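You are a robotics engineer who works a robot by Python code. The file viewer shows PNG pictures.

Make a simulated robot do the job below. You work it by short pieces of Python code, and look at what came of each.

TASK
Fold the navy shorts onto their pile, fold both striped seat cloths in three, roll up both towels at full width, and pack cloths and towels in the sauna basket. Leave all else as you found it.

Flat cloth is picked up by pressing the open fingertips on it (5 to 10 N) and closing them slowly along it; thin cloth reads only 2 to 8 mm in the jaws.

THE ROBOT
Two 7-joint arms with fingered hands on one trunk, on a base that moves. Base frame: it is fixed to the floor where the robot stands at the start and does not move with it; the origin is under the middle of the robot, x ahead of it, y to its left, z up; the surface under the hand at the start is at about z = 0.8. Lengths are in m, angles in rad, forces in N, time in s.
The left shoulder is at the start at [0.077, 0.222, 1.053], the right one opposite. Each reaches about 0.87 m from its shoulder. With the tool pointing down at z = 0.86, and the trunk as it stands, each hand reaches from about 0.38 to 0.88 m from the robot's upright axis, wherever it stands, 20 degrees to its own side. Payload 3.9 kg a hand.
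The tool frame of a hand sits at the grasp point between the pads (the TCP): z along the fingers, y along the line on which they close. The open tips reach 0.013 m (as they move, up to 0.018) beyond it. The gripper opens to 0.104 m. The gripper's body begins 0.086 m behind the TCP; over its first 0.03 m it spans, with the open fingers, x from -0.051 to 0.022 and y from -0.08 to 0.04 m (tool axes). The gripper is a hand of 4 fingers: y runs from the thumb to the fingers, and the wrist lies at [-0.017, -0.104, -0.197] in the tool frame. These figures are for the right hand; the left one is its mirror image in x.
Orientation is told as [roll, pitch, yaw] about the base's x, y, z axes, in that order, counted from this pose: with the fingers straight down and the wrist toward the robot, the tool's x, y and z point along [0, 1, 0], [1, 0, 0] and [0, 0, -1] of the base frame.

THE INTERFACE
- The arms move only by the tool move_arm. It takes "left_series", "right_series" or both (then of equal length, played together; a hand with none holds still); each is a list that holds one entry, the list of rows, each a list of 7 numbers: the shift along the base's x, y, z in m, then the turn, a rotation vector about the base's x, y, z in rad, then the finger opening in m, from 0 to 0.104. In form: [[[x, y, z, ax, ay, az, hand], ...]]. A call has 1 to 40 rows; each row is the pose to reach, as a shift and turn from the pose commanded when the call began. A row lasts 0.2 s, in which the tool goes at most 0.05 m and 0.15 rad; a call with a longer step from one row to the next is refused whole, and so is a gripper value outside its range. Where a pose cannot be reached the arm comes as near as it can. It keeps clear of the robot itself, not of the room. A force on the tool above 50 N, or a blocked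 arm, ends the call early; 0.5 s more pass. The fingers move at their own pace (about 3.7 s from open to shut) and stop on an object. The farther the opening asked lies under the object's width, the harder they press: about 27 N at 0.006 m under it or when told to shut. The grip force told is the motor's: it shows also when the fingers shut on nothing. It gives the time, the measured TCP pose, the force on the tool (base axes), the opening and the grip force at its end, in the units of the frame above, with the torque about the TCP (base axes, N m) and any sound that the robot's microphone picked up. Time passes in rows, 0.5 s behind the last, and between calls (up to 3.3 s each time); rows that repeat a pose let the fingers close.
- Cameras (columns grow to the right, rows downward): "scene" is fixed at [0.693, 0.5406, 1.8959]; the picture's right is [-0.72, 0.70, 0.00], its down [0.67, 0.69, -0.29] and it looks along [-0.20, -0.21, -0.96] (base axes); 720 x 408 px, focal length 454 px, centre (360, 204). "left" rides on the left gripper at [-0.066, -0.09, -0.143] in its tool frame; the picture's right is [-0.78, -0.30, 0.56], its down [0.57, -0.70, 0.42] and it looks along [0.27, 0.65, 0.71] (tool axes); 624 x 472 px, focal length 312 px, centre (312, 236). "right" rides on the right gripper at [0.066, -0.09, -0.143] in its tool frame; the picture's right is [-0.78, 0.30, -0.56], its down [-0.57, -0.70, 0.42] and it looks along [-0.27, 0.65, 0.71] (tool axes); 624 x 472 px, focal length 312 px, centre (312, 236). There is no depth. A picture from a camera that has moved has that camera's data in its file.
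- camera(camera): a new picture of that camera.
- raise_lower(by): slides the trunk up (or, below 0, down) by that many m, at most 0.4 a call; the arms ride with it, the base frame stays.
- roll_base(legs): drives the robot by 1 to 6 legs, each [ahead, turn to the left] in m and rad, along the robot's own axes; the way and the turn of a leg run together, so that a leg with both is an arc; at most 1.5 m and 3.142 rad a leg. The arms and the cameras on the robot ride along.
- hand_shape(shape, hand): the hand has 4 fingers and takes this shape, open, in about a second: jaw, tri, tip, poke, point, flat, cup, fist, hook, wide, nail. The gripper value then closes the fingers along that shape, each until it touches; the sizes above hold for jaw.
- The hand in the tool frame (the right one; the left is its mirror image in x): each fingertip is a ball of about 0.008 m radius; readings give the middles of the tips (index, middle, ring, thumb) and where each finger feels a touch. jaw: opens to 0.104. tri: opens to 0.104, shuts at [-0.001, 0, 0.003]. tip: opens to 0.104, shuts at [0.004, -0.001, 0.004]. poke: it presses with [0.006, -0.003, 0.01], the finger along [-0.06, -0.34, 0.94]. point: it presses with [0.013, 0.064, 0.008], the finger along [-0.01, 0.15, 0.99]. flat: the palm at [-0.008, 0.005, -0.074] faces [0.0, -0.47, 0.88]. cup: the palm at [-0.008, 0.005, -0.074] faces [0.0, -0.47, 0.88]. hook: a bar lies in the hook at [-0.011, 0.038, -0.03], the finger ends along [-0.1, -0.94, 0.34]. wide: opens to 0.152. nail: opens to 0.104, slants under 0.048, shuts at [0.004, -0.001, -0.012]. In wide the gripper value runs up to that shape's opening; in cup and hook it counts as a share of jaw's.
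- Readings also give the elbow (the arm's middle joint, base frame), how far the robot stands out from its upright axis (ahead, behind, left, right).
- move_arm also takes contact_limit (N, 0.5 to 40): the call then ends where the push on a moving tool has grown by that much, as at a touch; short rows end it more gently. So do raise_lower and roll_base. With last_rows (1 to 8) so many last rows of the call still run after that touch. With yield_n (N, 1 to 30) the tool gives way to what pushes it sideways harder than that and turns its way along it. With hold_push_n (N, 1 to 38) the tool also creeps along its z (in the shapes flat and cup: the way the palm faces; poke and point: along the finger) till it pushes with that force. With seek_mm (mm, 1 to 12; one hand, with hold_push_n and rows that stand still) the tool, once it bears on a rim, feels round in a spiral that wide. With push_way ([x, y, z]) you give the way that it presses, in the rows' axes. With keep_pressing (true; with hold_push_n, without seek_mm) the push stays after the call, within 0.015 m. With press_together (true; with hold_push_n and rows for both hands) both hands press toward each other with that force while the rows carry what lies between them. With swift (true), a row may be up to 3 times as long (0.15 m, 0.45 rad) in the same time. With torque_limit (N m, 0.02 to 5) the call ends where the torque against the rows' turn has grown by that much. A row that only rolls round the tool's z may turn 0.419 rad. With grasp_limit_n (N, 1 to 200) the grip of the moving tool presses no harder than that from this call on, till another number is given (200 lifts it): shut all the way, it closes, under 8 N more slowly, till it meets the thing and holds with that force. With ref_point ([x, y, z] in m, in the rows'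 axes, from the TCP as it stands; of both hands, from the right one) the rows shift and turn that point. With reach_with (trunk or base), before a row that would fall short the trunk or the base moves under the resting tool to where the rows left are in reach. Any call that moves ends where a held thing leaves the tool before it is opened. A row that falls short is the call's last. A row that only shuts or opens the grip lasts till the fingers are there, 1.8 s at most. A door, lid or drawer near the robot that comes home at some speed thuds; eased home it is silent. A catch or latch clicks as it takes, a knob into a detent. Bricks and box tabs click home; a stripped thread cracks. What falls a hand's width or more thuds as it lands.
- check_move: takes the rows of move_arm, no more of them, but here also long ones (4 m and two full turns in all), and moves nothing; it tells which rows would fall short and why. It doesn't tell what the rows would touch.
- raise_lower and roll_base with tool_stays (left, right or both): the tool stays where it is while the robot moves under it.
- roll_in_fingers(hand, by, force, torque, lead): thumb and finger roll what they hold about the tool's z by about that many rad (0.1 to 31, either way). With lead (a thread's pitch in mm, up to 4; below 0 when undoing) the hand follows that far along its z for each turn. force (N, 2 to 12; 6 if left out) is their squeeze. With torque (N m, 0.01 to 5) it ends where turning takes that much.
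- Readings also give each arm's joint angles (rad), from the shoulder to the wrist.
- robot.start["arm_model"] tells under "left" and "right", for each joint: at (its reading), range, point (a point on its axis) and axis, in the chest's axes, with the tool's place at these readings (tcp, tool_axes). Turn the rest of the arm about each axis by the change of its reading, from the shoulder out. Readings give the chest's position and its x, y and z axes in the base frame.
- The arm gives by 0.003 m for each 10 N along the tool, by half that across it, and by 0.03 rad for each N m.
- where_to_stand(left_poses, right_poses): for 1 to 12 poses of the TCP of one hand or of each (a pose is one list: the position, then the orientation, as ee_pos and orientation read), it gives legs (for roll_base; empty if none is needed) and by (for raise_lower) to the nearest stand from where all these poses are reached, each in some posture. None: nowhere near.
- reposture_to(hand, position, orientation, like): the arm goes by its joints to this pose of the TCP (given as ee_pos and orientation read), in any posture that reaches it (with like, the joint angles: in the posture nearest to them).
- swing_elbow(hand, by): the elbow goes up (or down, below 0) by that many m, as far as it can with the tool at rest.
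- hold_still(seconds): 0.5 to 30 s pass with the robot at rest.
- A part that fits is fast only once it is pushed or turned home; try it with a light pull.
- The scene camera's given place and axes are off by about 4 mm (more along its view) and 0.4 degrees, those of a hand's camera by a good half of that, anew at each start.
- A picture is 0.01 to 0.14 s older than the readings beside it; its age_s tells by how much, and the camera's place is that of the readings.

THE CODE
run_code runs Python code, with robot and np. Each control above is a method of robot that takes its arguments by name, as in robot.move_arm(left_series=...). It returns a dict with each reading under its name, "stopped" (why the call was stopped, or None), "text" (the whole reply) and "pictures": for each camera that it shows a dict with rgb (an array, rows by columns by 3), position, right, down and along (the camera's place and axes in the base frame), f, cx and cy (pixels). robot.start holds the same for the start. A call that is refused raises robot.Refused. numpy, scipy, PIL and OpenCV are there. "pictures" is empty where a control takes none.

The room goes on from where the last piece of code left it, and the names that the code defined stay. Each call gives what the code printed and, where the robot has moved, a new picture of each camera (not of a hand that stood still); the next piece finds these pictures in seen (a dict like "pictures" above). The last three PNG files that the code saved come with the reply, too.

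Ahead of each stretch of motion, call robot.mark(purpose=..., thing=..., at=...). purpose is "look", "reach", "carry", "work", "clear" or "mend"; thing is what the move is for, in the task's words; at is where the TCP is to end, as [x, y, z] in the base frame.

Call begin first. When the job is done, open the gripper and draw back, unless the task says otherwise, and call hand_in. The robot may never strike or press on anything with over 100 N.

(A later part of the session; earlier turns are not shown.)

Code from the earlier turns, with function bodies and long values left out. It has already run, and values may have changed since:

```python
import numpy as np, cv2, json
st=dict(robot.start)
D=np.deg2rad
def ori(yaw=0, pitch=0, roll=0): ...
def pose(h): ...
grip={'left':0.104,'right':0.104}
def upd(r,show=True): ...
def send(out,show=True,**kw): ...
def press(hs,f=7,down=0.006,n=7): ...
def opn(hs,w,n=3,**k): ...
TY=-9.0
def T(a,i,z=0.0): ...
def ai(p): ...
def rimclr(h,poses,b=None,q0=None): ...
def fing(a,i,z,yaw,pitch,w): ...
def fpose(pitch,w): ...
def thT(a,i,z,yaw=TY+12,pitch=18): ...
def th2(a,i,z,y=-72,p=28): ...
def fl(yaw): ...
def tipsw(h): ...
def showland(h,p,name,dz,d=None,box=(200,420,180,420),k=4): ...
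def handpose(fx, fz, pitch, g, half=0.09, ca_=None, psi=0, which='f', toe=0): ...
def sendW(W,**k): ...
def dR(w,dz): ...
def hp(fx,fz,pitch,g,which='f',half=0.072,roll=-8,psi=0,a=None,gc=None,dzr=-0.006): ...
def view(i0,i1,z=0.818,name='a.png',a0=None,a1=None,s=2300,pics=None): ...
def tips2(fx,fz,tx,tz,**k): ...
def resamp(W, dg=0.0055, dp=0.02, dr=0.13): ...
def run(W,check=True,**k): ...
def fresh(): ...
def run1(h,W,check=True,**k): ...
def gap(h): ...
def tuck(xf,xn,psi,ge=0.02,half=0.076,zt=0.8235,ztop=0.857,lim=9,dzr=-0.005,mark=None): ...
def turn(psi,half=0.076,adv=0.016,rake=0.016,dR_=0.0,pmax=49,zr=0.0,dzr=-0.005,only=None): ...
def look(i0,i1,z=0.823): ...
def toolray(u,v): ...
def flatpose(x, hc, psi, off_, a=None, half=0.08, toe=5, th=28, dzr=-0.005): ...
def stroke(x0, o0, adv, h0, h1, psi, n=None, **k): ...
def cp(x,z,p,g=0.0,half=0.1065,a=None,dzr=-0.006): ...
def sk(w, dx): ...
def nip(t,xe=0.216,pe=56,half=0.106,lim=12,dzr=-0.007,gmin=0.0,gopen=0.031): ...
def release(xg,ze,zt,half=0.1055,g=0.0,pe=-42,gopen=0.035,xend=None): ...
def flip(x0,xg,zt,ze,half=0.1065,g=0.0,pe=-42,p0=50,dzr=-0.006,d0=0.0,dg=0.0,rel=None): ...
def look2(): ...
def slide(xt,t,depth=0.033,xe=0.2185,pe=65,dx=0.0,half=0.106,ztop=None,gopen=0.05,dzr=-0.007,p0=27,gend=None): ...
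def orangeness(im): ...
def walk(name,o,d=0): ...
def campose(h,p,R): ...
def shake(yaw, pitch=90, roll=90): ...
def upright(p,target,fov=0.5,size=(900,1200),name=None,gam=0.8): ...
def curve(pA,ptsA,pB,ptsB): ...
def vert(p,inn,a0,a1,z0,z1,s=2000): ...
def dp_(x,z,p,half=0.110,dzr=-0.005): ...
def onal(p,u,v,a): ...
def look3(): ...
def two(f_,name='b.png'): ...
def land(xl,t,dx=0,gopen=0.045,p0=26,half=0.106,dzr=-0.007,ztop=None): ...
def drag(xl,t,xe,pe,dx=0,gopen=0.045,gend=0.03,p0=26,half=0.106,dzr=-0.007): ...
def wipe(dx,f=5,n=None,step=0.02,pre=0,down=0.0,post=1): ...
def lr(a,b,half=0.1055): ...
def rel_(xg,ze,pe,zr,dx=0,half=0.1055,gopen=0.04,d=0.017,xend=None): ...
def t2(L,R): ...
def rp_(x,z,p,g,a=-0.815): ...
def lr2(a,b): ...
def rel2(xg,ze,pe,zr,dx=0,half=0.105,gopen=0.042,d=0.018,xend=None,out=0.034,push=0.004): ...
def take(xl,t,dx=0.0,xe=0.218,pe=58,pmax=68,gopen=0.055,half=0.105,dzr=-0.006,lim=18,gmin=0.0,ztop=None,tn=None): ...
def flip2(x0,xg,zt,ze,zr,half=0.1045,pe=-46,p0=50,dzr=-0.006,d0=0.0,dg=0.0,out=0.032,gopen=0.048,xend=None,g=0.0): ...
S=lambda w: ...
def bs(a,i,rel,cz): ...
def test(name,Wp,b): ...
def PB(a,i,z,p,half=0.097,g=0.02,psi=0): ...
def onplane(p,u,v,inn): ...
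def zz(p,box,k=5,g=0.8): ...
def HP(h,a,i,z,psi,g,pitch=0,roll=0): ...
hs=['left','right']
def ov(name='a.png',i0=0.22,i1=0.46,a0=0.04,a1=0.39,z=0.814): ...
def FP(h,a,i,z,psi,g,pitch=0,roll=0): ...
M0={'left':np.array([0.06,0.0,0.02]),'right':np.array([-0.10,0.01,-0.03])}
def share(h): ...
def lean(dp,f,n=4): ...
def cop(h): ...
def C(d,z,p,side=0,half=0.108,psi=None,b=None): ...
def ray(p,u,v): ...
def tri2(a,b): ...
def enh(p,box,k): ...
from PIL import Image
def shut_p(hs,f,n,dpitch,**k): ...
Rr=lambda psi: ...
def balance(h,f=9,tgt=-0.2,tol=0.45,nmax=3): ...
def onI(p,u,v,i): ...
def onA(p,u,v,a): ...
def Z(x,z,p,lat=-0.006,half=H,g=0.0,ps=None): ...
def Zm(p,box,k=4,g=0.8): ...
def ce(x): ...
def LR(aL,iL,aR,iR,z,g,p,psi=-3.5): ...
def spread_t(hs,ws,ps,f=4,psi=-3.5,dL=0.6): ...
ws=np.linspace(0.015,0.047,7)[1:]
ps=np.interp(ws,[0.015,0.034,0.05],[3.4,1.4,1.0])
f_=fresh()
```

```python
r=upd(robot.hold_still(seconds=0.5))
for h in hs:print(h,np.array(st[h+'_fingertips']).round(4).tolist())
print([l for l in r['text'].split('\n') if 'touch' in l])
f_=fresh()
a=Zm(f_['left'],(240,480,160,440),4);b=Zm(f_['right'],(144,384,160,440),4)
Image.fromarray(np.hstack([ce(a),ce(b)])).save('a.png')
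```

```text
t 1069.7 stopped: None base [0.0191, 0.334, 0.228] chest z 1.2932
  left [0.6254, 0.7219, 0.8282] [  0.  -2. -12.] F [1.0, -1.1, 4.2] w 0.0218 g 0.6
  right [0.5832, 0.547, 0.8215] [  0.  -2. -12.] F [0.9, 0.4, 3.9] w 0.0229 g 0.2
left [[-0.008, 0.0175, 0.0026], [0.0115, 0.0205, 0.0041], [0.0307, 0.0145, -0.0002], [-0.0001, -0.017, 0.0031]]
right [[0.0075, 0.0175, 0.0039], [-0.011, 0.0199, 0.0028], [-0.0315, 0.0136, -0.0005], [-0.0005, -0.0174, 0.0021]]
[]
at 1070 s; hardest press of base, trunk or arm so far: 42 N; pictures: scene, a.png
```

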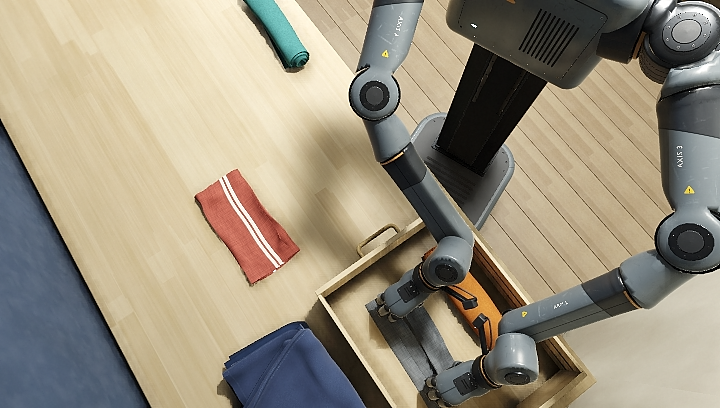

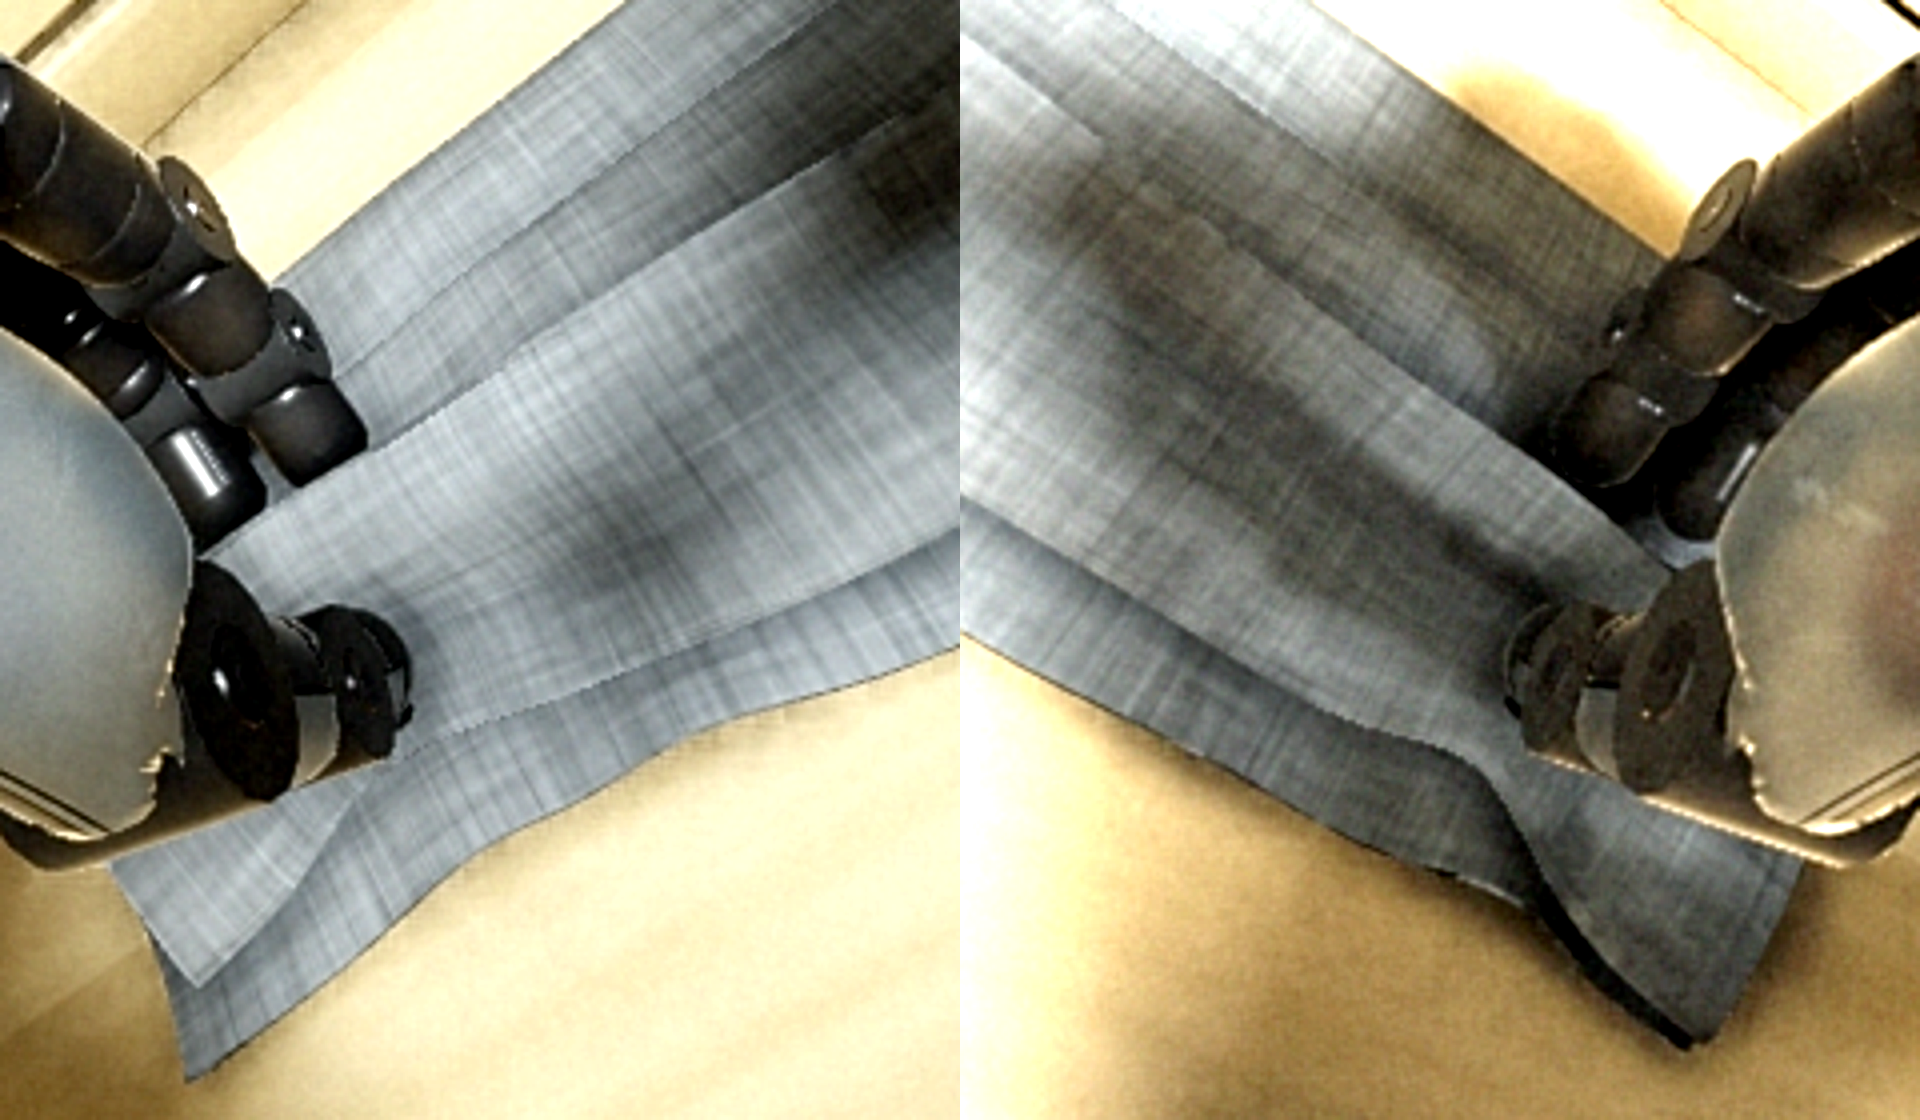

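```python
for h in hs:grip[h]=0.022
for h in hs:print(h,share(h))
kw={h+'_series':[[[0,0,0,0,0,0,w] for w in(0.052,0.054,0.054,0.054,0.054,0.054,0.054)]] for h in hs}
r=upd(robot.move_arm(**kw,hold_push_n=3.5))
for h in hs:grip[h]=0.054
for h in hs:print(h,share(h),round(cop(h),2),ai(pose(h)[0]),np.array(st[h+'_fingertips']).round(4).tolist())
f_=fresh()
ov('c.png',0.42,0.60,0.56,0.89,z=0.822)
two(f_,'a.png')
```

```text
left F 4.2, centre of press 4 mm ahead of TCP (tips at +-19)
right F 3.9, centre of press 3 mm ahead of TCP (tips at +-19)
t 1072.2 stopped: None base [0.0191, 0.334, 0.228] chest z 1.2932
  left [0.6259, 0.7222, 0.8281] [  0.  -2. -12.] F [0.6, -1.2, 4.2] w 0.0321 g 0.9
  right [0.5839, 0.5472, 0.8215] [  0.  -1. -12.] F [1.4, 0.6, 3.0] w 0.0338 g 1.0
left F 4.2, centre of press 9 mm ahead of TCP (tips at +-35) 0.27 [0.811 0.506 0.828] [[-0.0095, 0.025, 0.0044], [0.0115, 0.0245, 0.0042], [0.0306, 0.0212, 0.001], [0.0002, -0.0206, 0.0019]]
right F 3.0, centre of press -16 mm ahead of TCP (tips at +-35) -0.44 [0.632 0.492 0.822] [[0.0099, 0.0251, 0.0039], [-0.011, 0.027, 0.0026], [-0.0307, 0.0215, 0.0008], [0.0009, -0.0213, 0.0024]]
at 1072 s; hardest press of base, trunk or arm so far: 42 N; pictures: scene, right, left, c.png, a.png
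```

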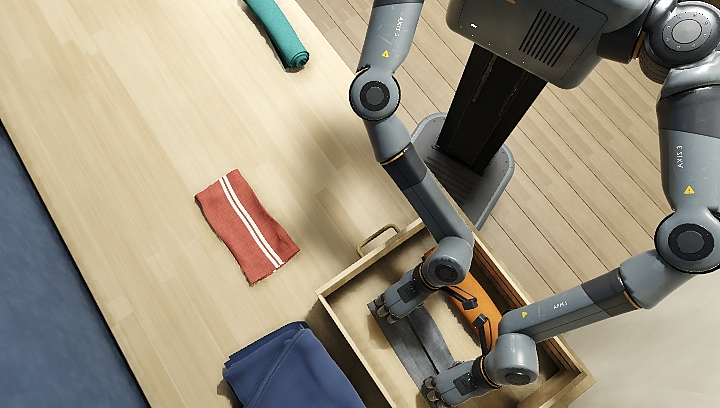

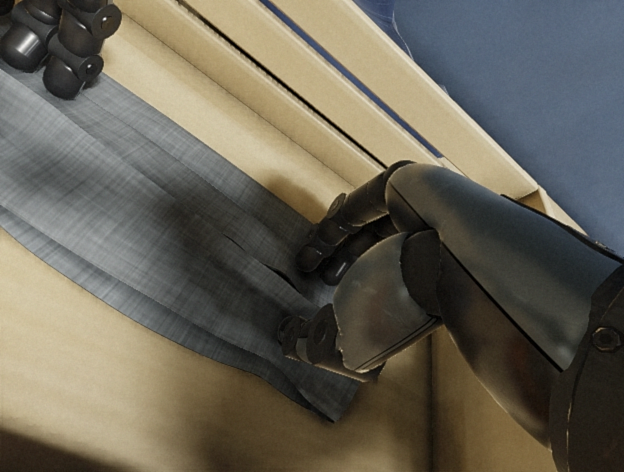

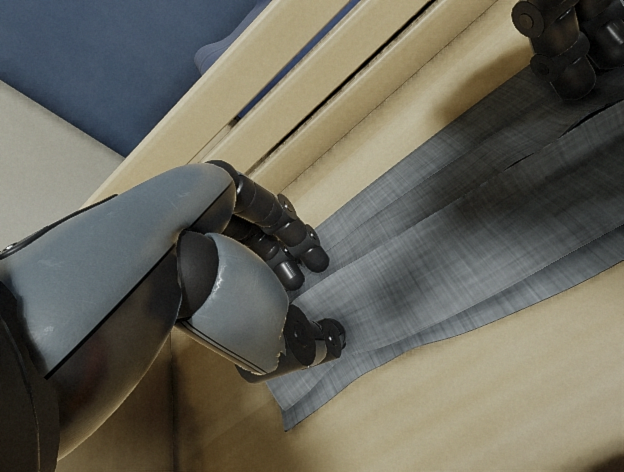

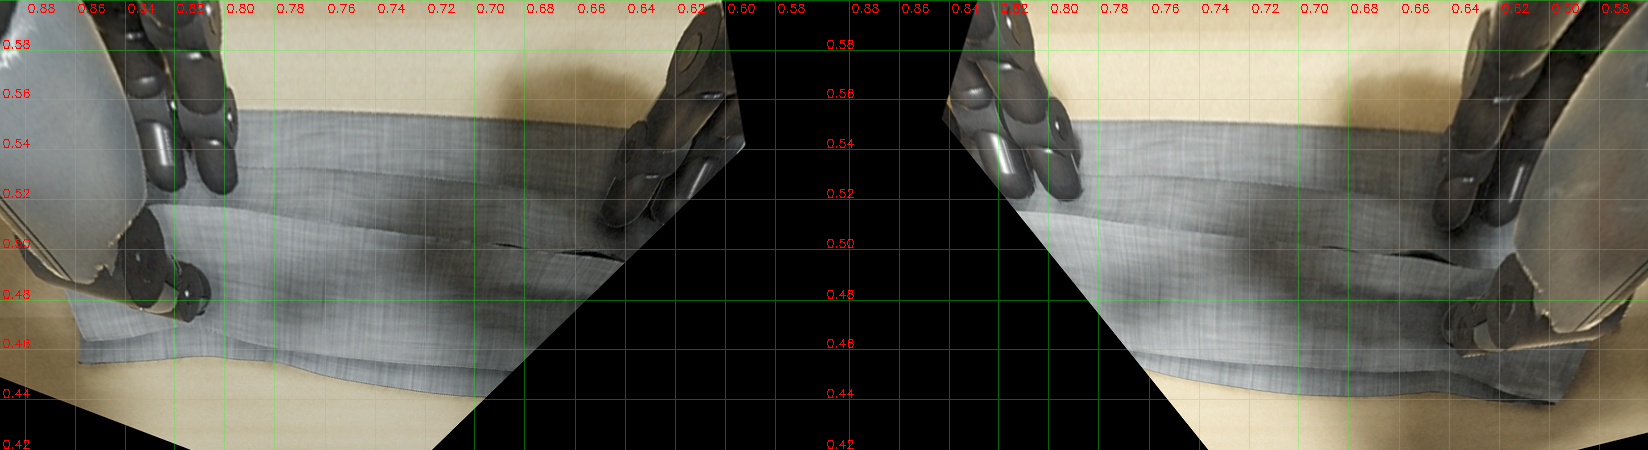

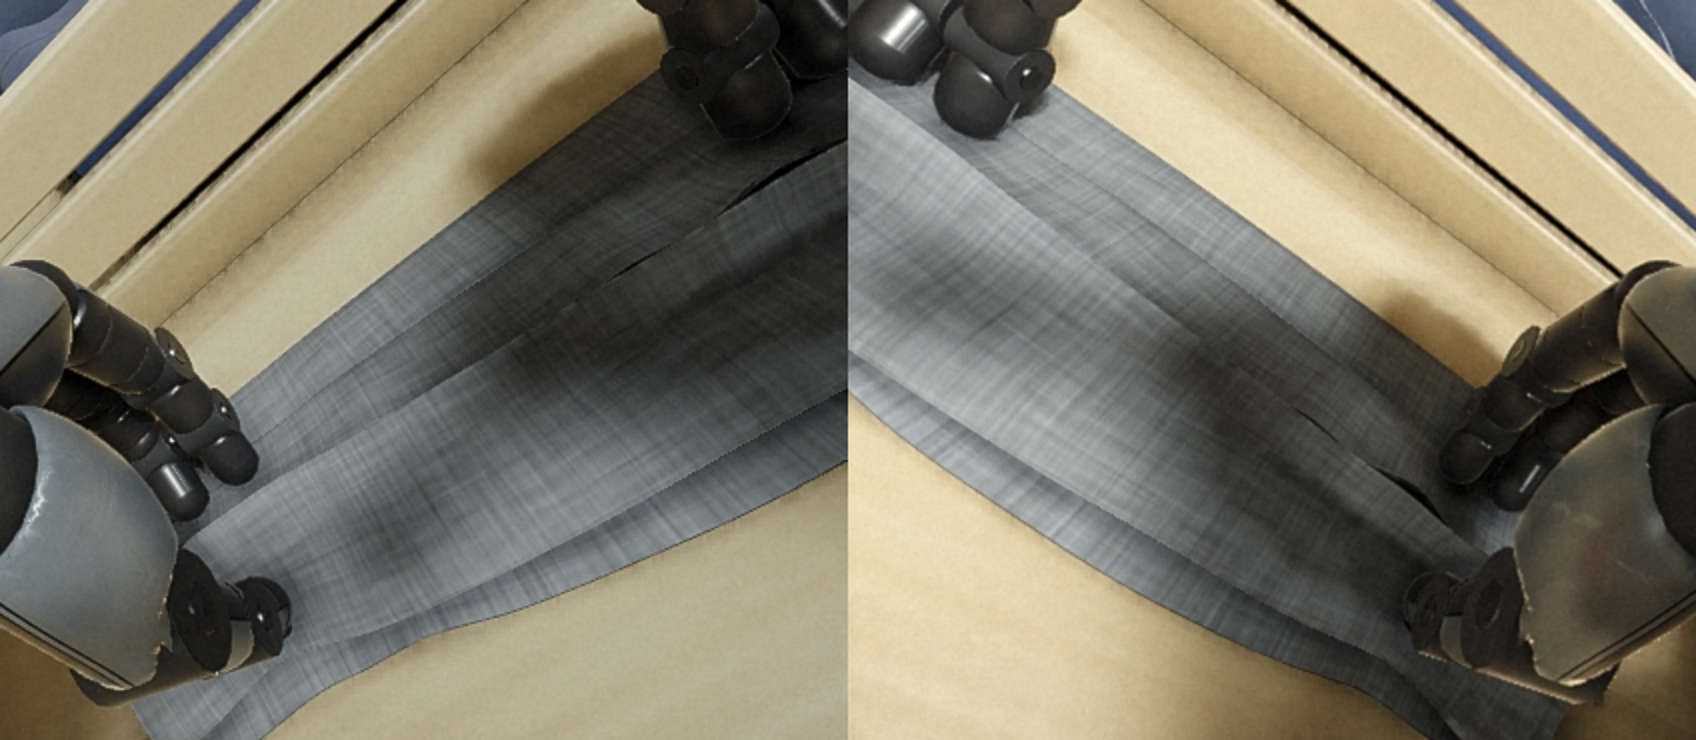

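```python
kw={}
for h in hs:
    y=pose(h)[1][:,1].copy();y[2]=0;y/=np.linalg.norm(y)
    rows=[[*map(float,y*0.007*s),0,0,0,float(0.054+0.034*min(1,s*1.3))] for s in np.linspace(0,1,8)[1:]];rows+=[rows[-1]]*3
    kw[h+'_series']=[rows]
r=upd(robot.move_arm(**kw,hold_push_n=3.5))
for h in hs:grip[h]=0.088
for h in hs:print(h,share(h),round(cop(h),2),ai(pose(h)[0]),np.array(st[h+'_fingertips']).round(4).tolist())
f_=fresh()
ov('c.png',0.42,0.60,0.56,0.89,z=0.822)
two(f_,'a.png')
```

```text
t 1075.4 stopped: None base [0.0191, 0.334, 0.228] chest z 1.2932
  left [0.6304, 0.7207, 0.8265] [  0.  -1. -12.] F [-1.5, -0.2, 5.1] w 0.0861 g 0.0
  right [0.5898, 0.5454, 0.8201] [ -0.  -2. -12.] F [0.9, 1.0, 4.2] w 0.0853 g 0.9
left F 5.1, centre of press -53 mm ahead of TCP (tips at +-52) -1.02 [0.81  0.51  0.826] [[-0.0109, 0.051, 0.0043], [0.0112, 0.0517, 0.0037], [0.0345, 0.0522, 0.0004], [0.0015, -0.0517, 0.0029]]
right F 4.2, centre of press -5 mm ahead of TCP (tips at +-52) -0.09 [0.631 0.498 0.82 ] [[0.0111, 0.0495, 0.0051], [-0.0118, 0.0514, 0.0051], [-0.0334, 0.0458, 0.0012], [0.0001, -0.0456, 0.0043]]
at 1075 s; hardest press of base, trunk or arm so far: 42 N; pictures: scene, right, left, c.png, a.png
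```

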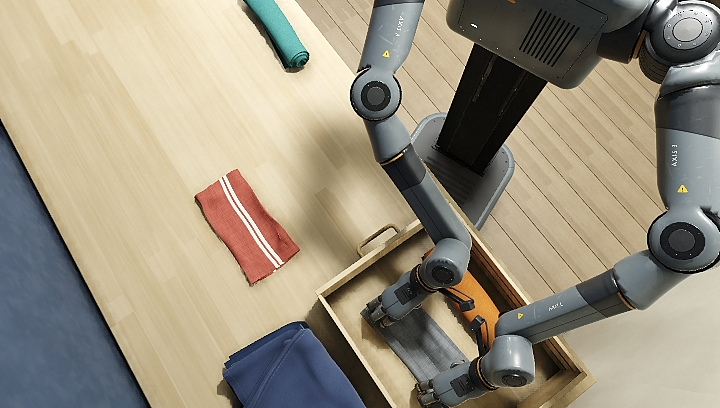

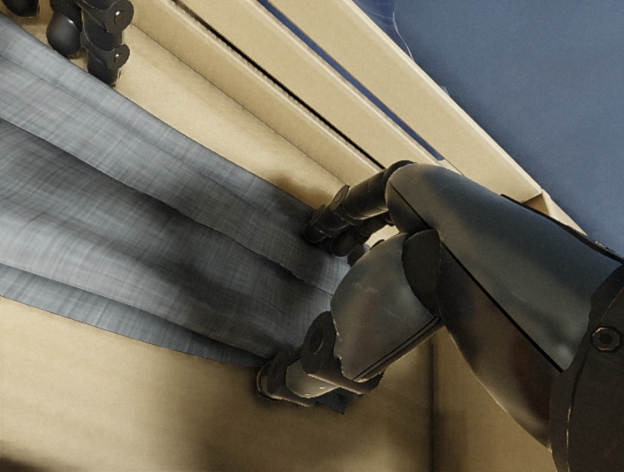

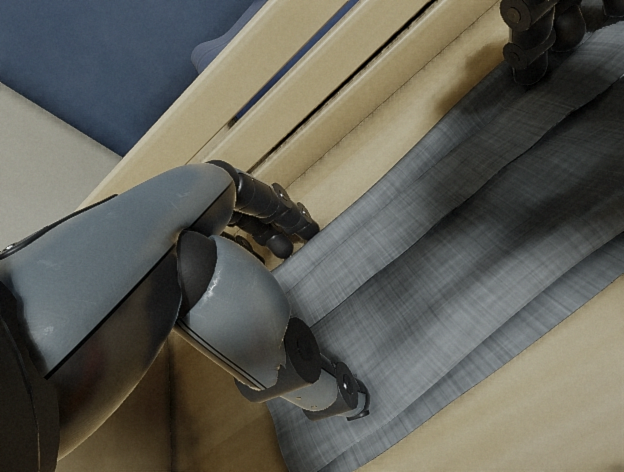

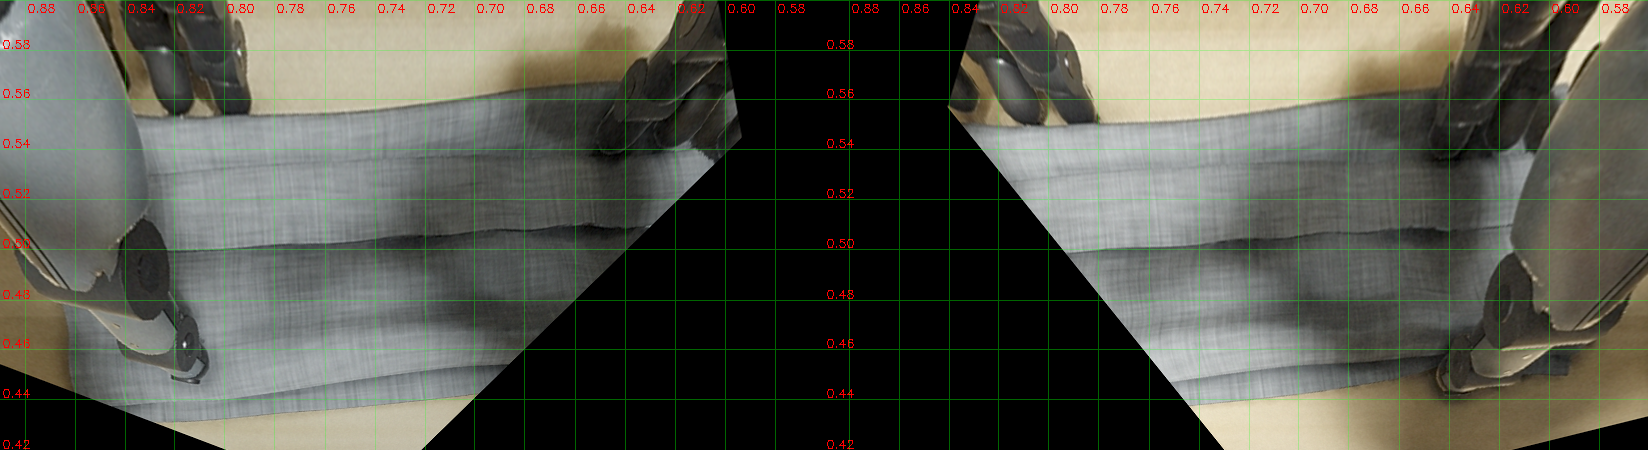

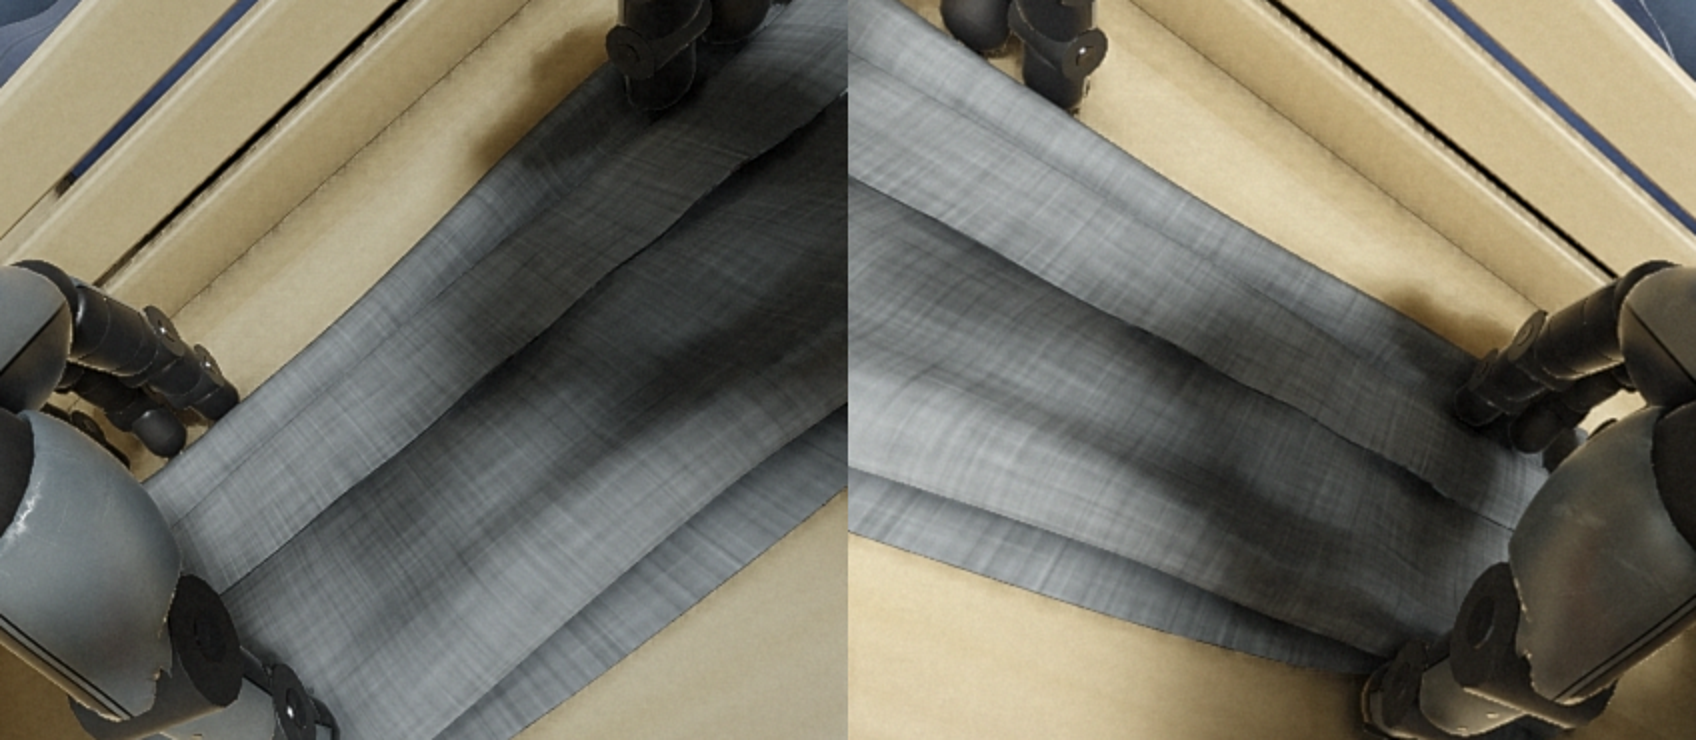

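```python
robot.mark(purpose='mend',thing='grey striped seat cloth (stroke the lip open)',at=[float(x) for x in T(0.72,0.485,0.83)])
W=[LR(0.81,0.51,0.631,0.498,0.852,0.088,1.5),LR(0.812,0.482,0.634,0.490,0.856,0.022,1.5,psi=2)]
run(W,dp=0.014,dg=0.0075)
opn(hs,0.022)
run([LR(0.812,0.480,0.634,0.489,0.845,0.034,1.5,psi=2)],dp=0.006,dg=0.005)
print([st[h+'_gripper_width'] for h in hs])
for h in hs:M0[h]=np.array(st[h+'_moment'])
f_=fresh()
showland('left',f_['left'],'a.png',0.823,box=(200,440,190,430),k=4)
showland('right',f_['right'],'b.png',0.817,box=(184,424,190,430),k=4)
ov('c.png',0.42,0.60,0.56,0.89,z=0.822)
```

```text
t 1078.1 stopped: None base [0.0191, 0.334, 0.228] chest z 1.2932
  left [0.604, 0.728, 0.854] [-0. -2. -7.] F [0.1, -0.8, 0.4] w 0.0252 g 10.0
  right [0.5828, 0.5509, 0.8471] [ 0. -1. -7.] F [0.2, 0.7, 0.0] w 0.0252 g 3.2
t 1079.7 stopped: None base [0.0191, 0.334, 0.228] chest z 1.2932
  left [0.6012, 0.7279, 0.8455] [-0. -2. -7.] F [0.0, -0.4, 0.2] w 0.0307 g 0.0
  right [0.5824, 0.5501, 0.8388] [ 0. -2. -7.] F [0.3, 0.6, -0.3] w 0.0315 g 0.0
[0.0307, 0.0315]
left [0.804 0.506 0.841]
left [0.826 0.505 0.842]
left [0.846 0.504 0.846]
left [0.812 0.455 0.841]
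right [0.644 0.514 0.835]
right [0.624 0.515 0.836]
right [0.604 0.516 0.84 ]
right [0.634 0.465 0.835]
at 1080 s; hardest press of base, trunk or arm so far: 42 N; pictures: scene, right, left, a.png, b.png, c.png
```

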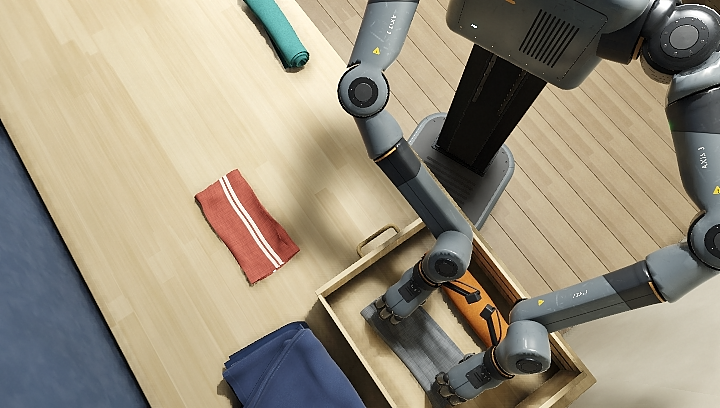

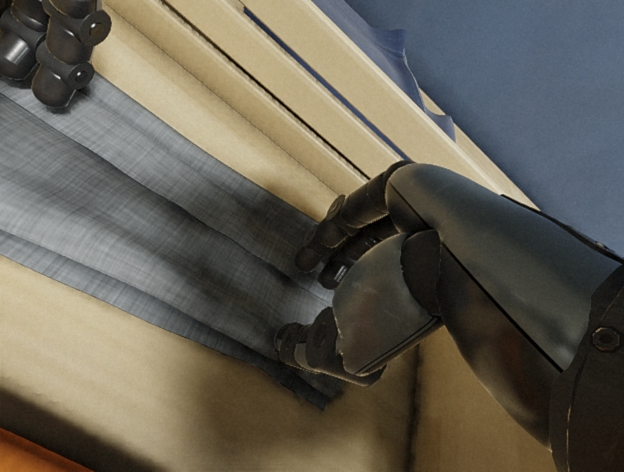

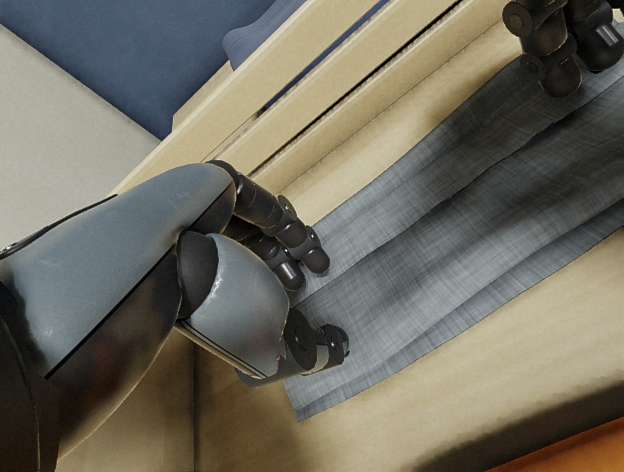

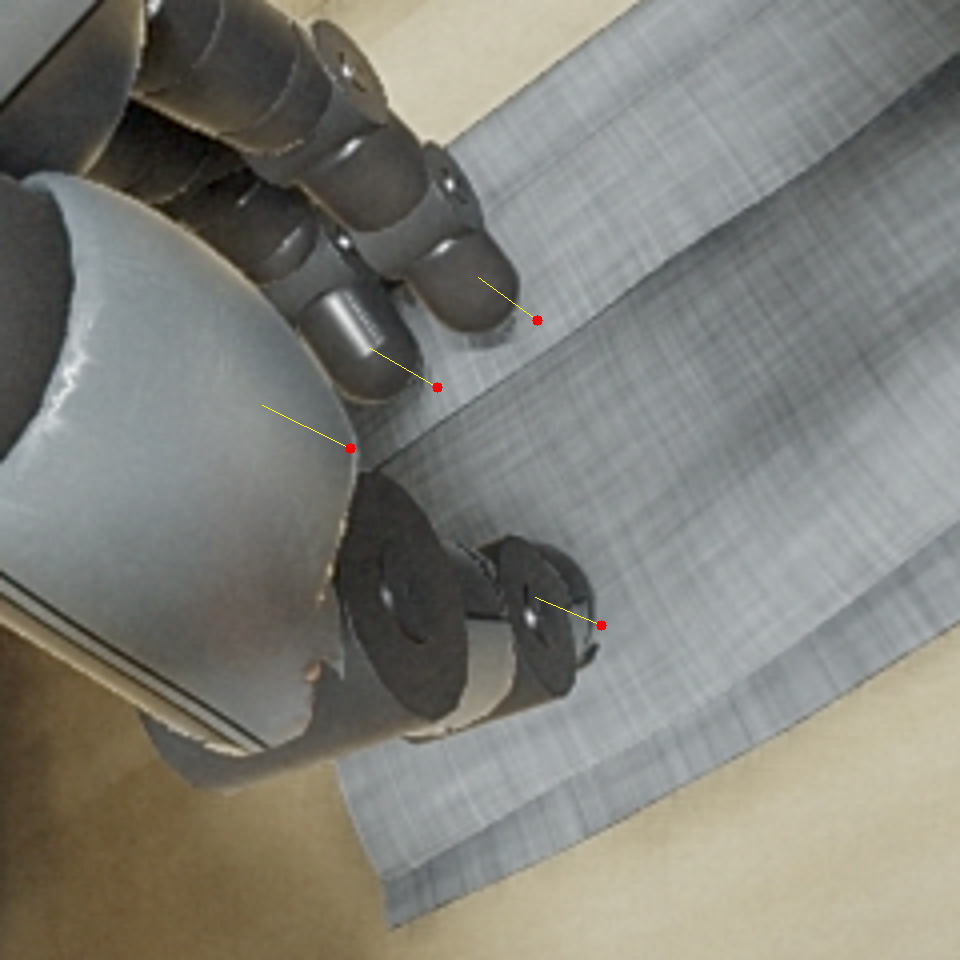

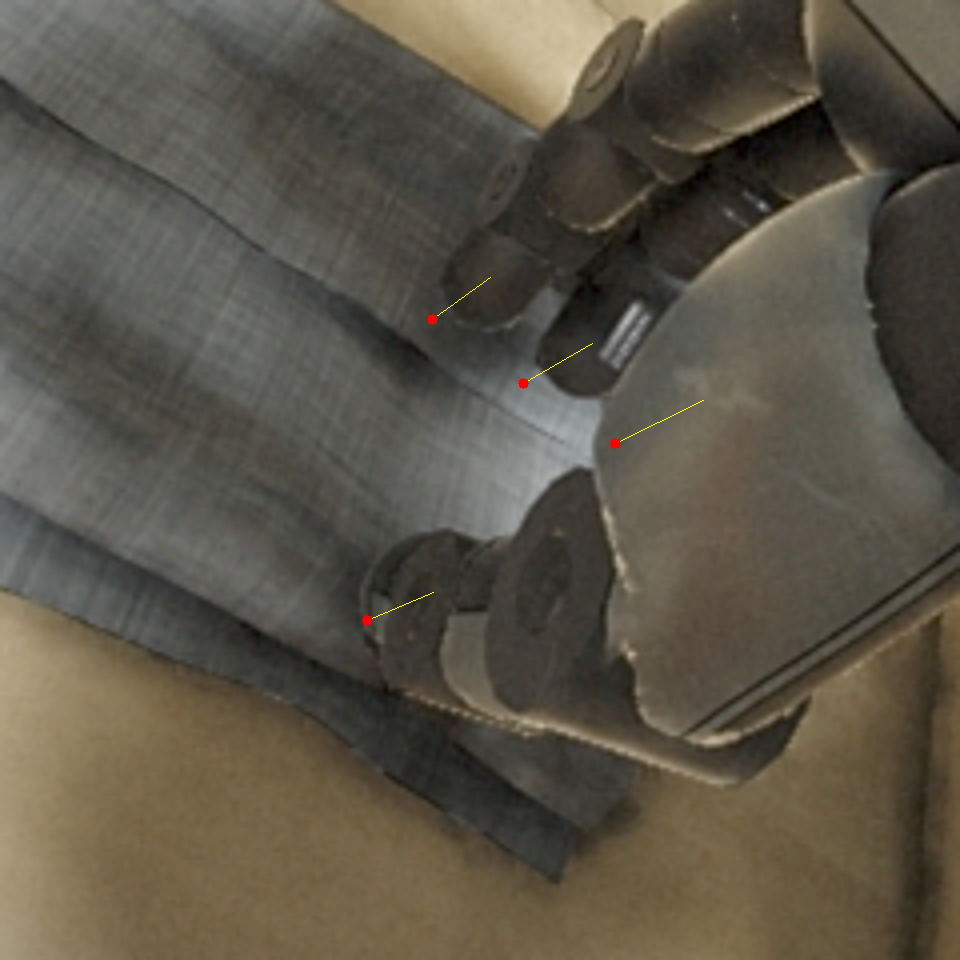

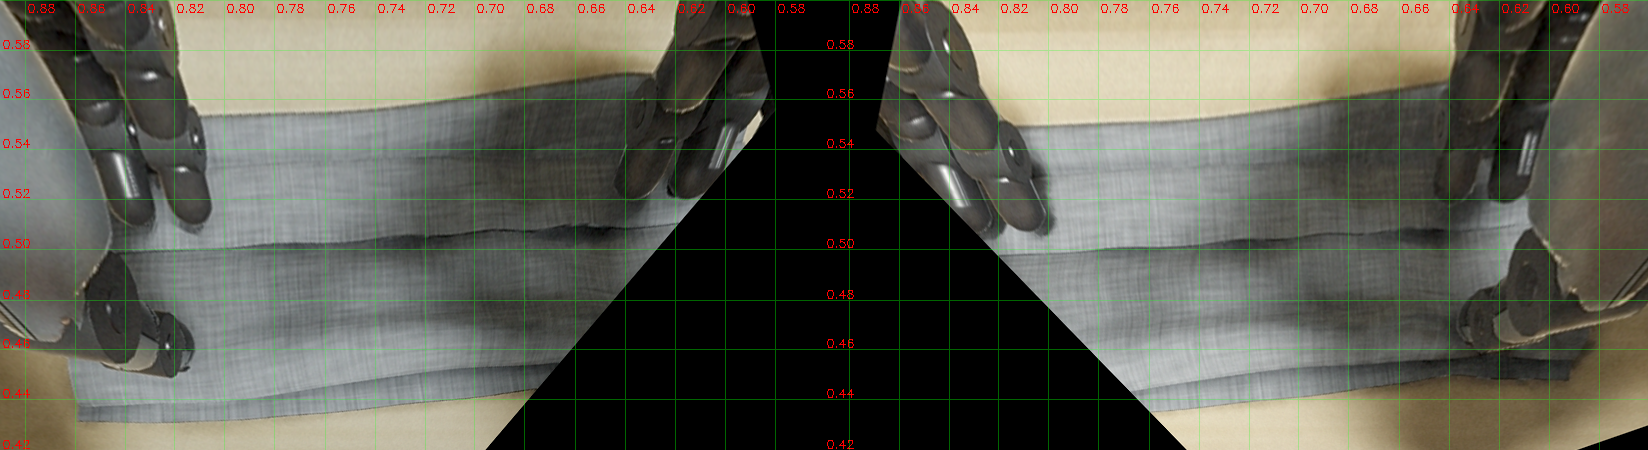

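```python
for h in hs:grip[h]=0.0345
press(hs,f=5,down=0.010,n=7)
for h in hs:print(h,share(h),round(cop(h),2),ai(pose(h)[0]),np.array(st[h+'_fingertips']).round(4).tolist())
```

```text
t 1081.6 stopped: None base [0.0191, 0.334, 0.228] chest z 1.2933
  left [0.6015, 0.727, 0.828] [ 0. -2. -7.] F [-0.3, -0.2, 4.4] w 0.0355 g 0.1
  right [0.5822, 0.5504, 0.8216] [ 0. -2. -7.] F [0.1, -0.3, 5.8] w 0.0357 g 6.4
left F 4.4, centre of press -15 mm ahead of TCP (tips at +-25) -0.59 [0.812 0.481 0.828] [[-0.0089, 0.0251, 0.0032], [0.0122, 0.0252, 0.0043], [0.032, 0.0251, 0.0], [0.0004, -0.0261, 0.0026]]
right F 5.8, centre of press -9 mm ahead of TCP (tips at +-25) -0.36 [0.635 0.489 0.822] [[0.009, 0.0248, 0.005], [-0.0117, 0.0251, 0.0026], [-0.0312, 0.0254, -0.0002], [-0.0004, -0.0263, 0.0027]]
at 1082 s; hardest press of base, trunk or arm so far: 42 N; pictures: scene, right, left
```

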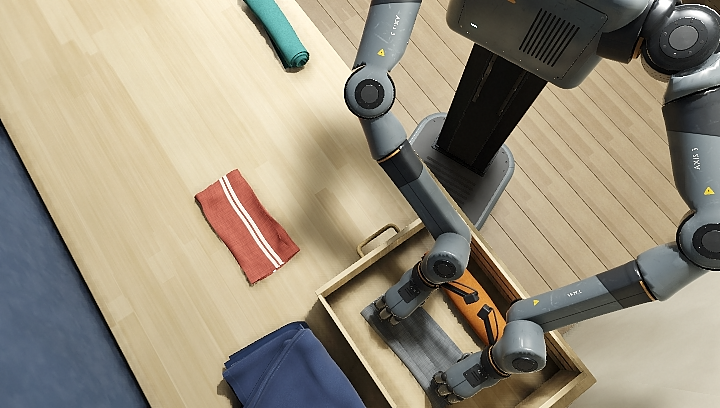

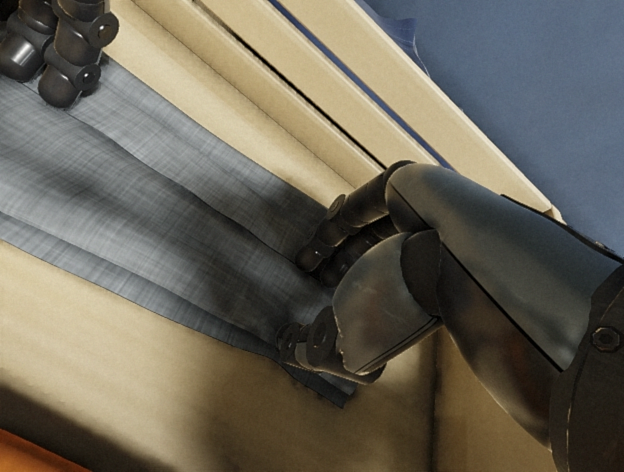

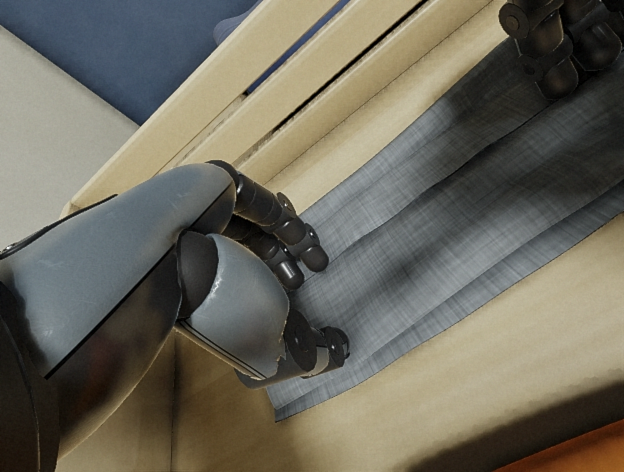

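```python
kw={}
for h in hs:
    y=pose(h)[1][:,1].copy();y[2]=0;y/=np.linalg.norm(y);l=np.array([-y[1],y[0],0])
    dp=-0.7 if h=='left' else -0.2
    rows=[[*map(float,y*0.0028*i),*map(float,-l*D(dp)*i/9),float(min(0.086,0.046+0.0056*i))] for i in range(1,10)];rows+=[rows[-1]]*2
    kw[h+'_series']=[rows]
r=upd(robot.move_arm(**kw,hold_push_n=4.5))
for h in hs:grip[h]=0.086
for h in hs:print(h,share(h),round(cop(h),2),ai(pose(h)[0]),np.array(st[h+'_fingertips']).round(4).tolist())
f_=fresh()
ov('c.png',0.42,0.60,0.56,0.89,z=0.822)
two(f_,'a.png')
```

```text
t 1085.0 stopped: None base [0.0191, 0.334, 0.228] chest z 1.2932
  left [0.6281, 0.7232, 0.827] [-0. -2. -7.] F [0.8, -0.3, 4.4] w 0.0865 g 0.0
  right [0.6083, 0.5457, 0.8198] [ 0. -2. -7.] F [2.0, 0.9, 4.0] w 0.0855 g 0.0
left F 4.4, centre of press 61 mm ahead of TCP (tips at +-51) 1.19 [0.813 0.508 0.827] [[-0.0112, 0.0496, 0.0038], [0.0116, 0.053, 0.0039], [0.0342, 0.05, -0.0003], [0.0008, -0.0516, 0.0031]]
right F 4.0, centre of press 65 mm ahead of TCP (tips at +-51) 1.28 [0.634 0.516 0.82 ] [[0.0117, 0.0517, 0.0049], [-0.0106, 0.0555, 0.0025], [-0.0342, 0.0503, 0.001], [0.0002, -0.0513, 0.0026]]
at 1085 s; hardest press of base, trunk or arm so far: 42 N; pictures: scene, right, left, c.png, a.png
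```

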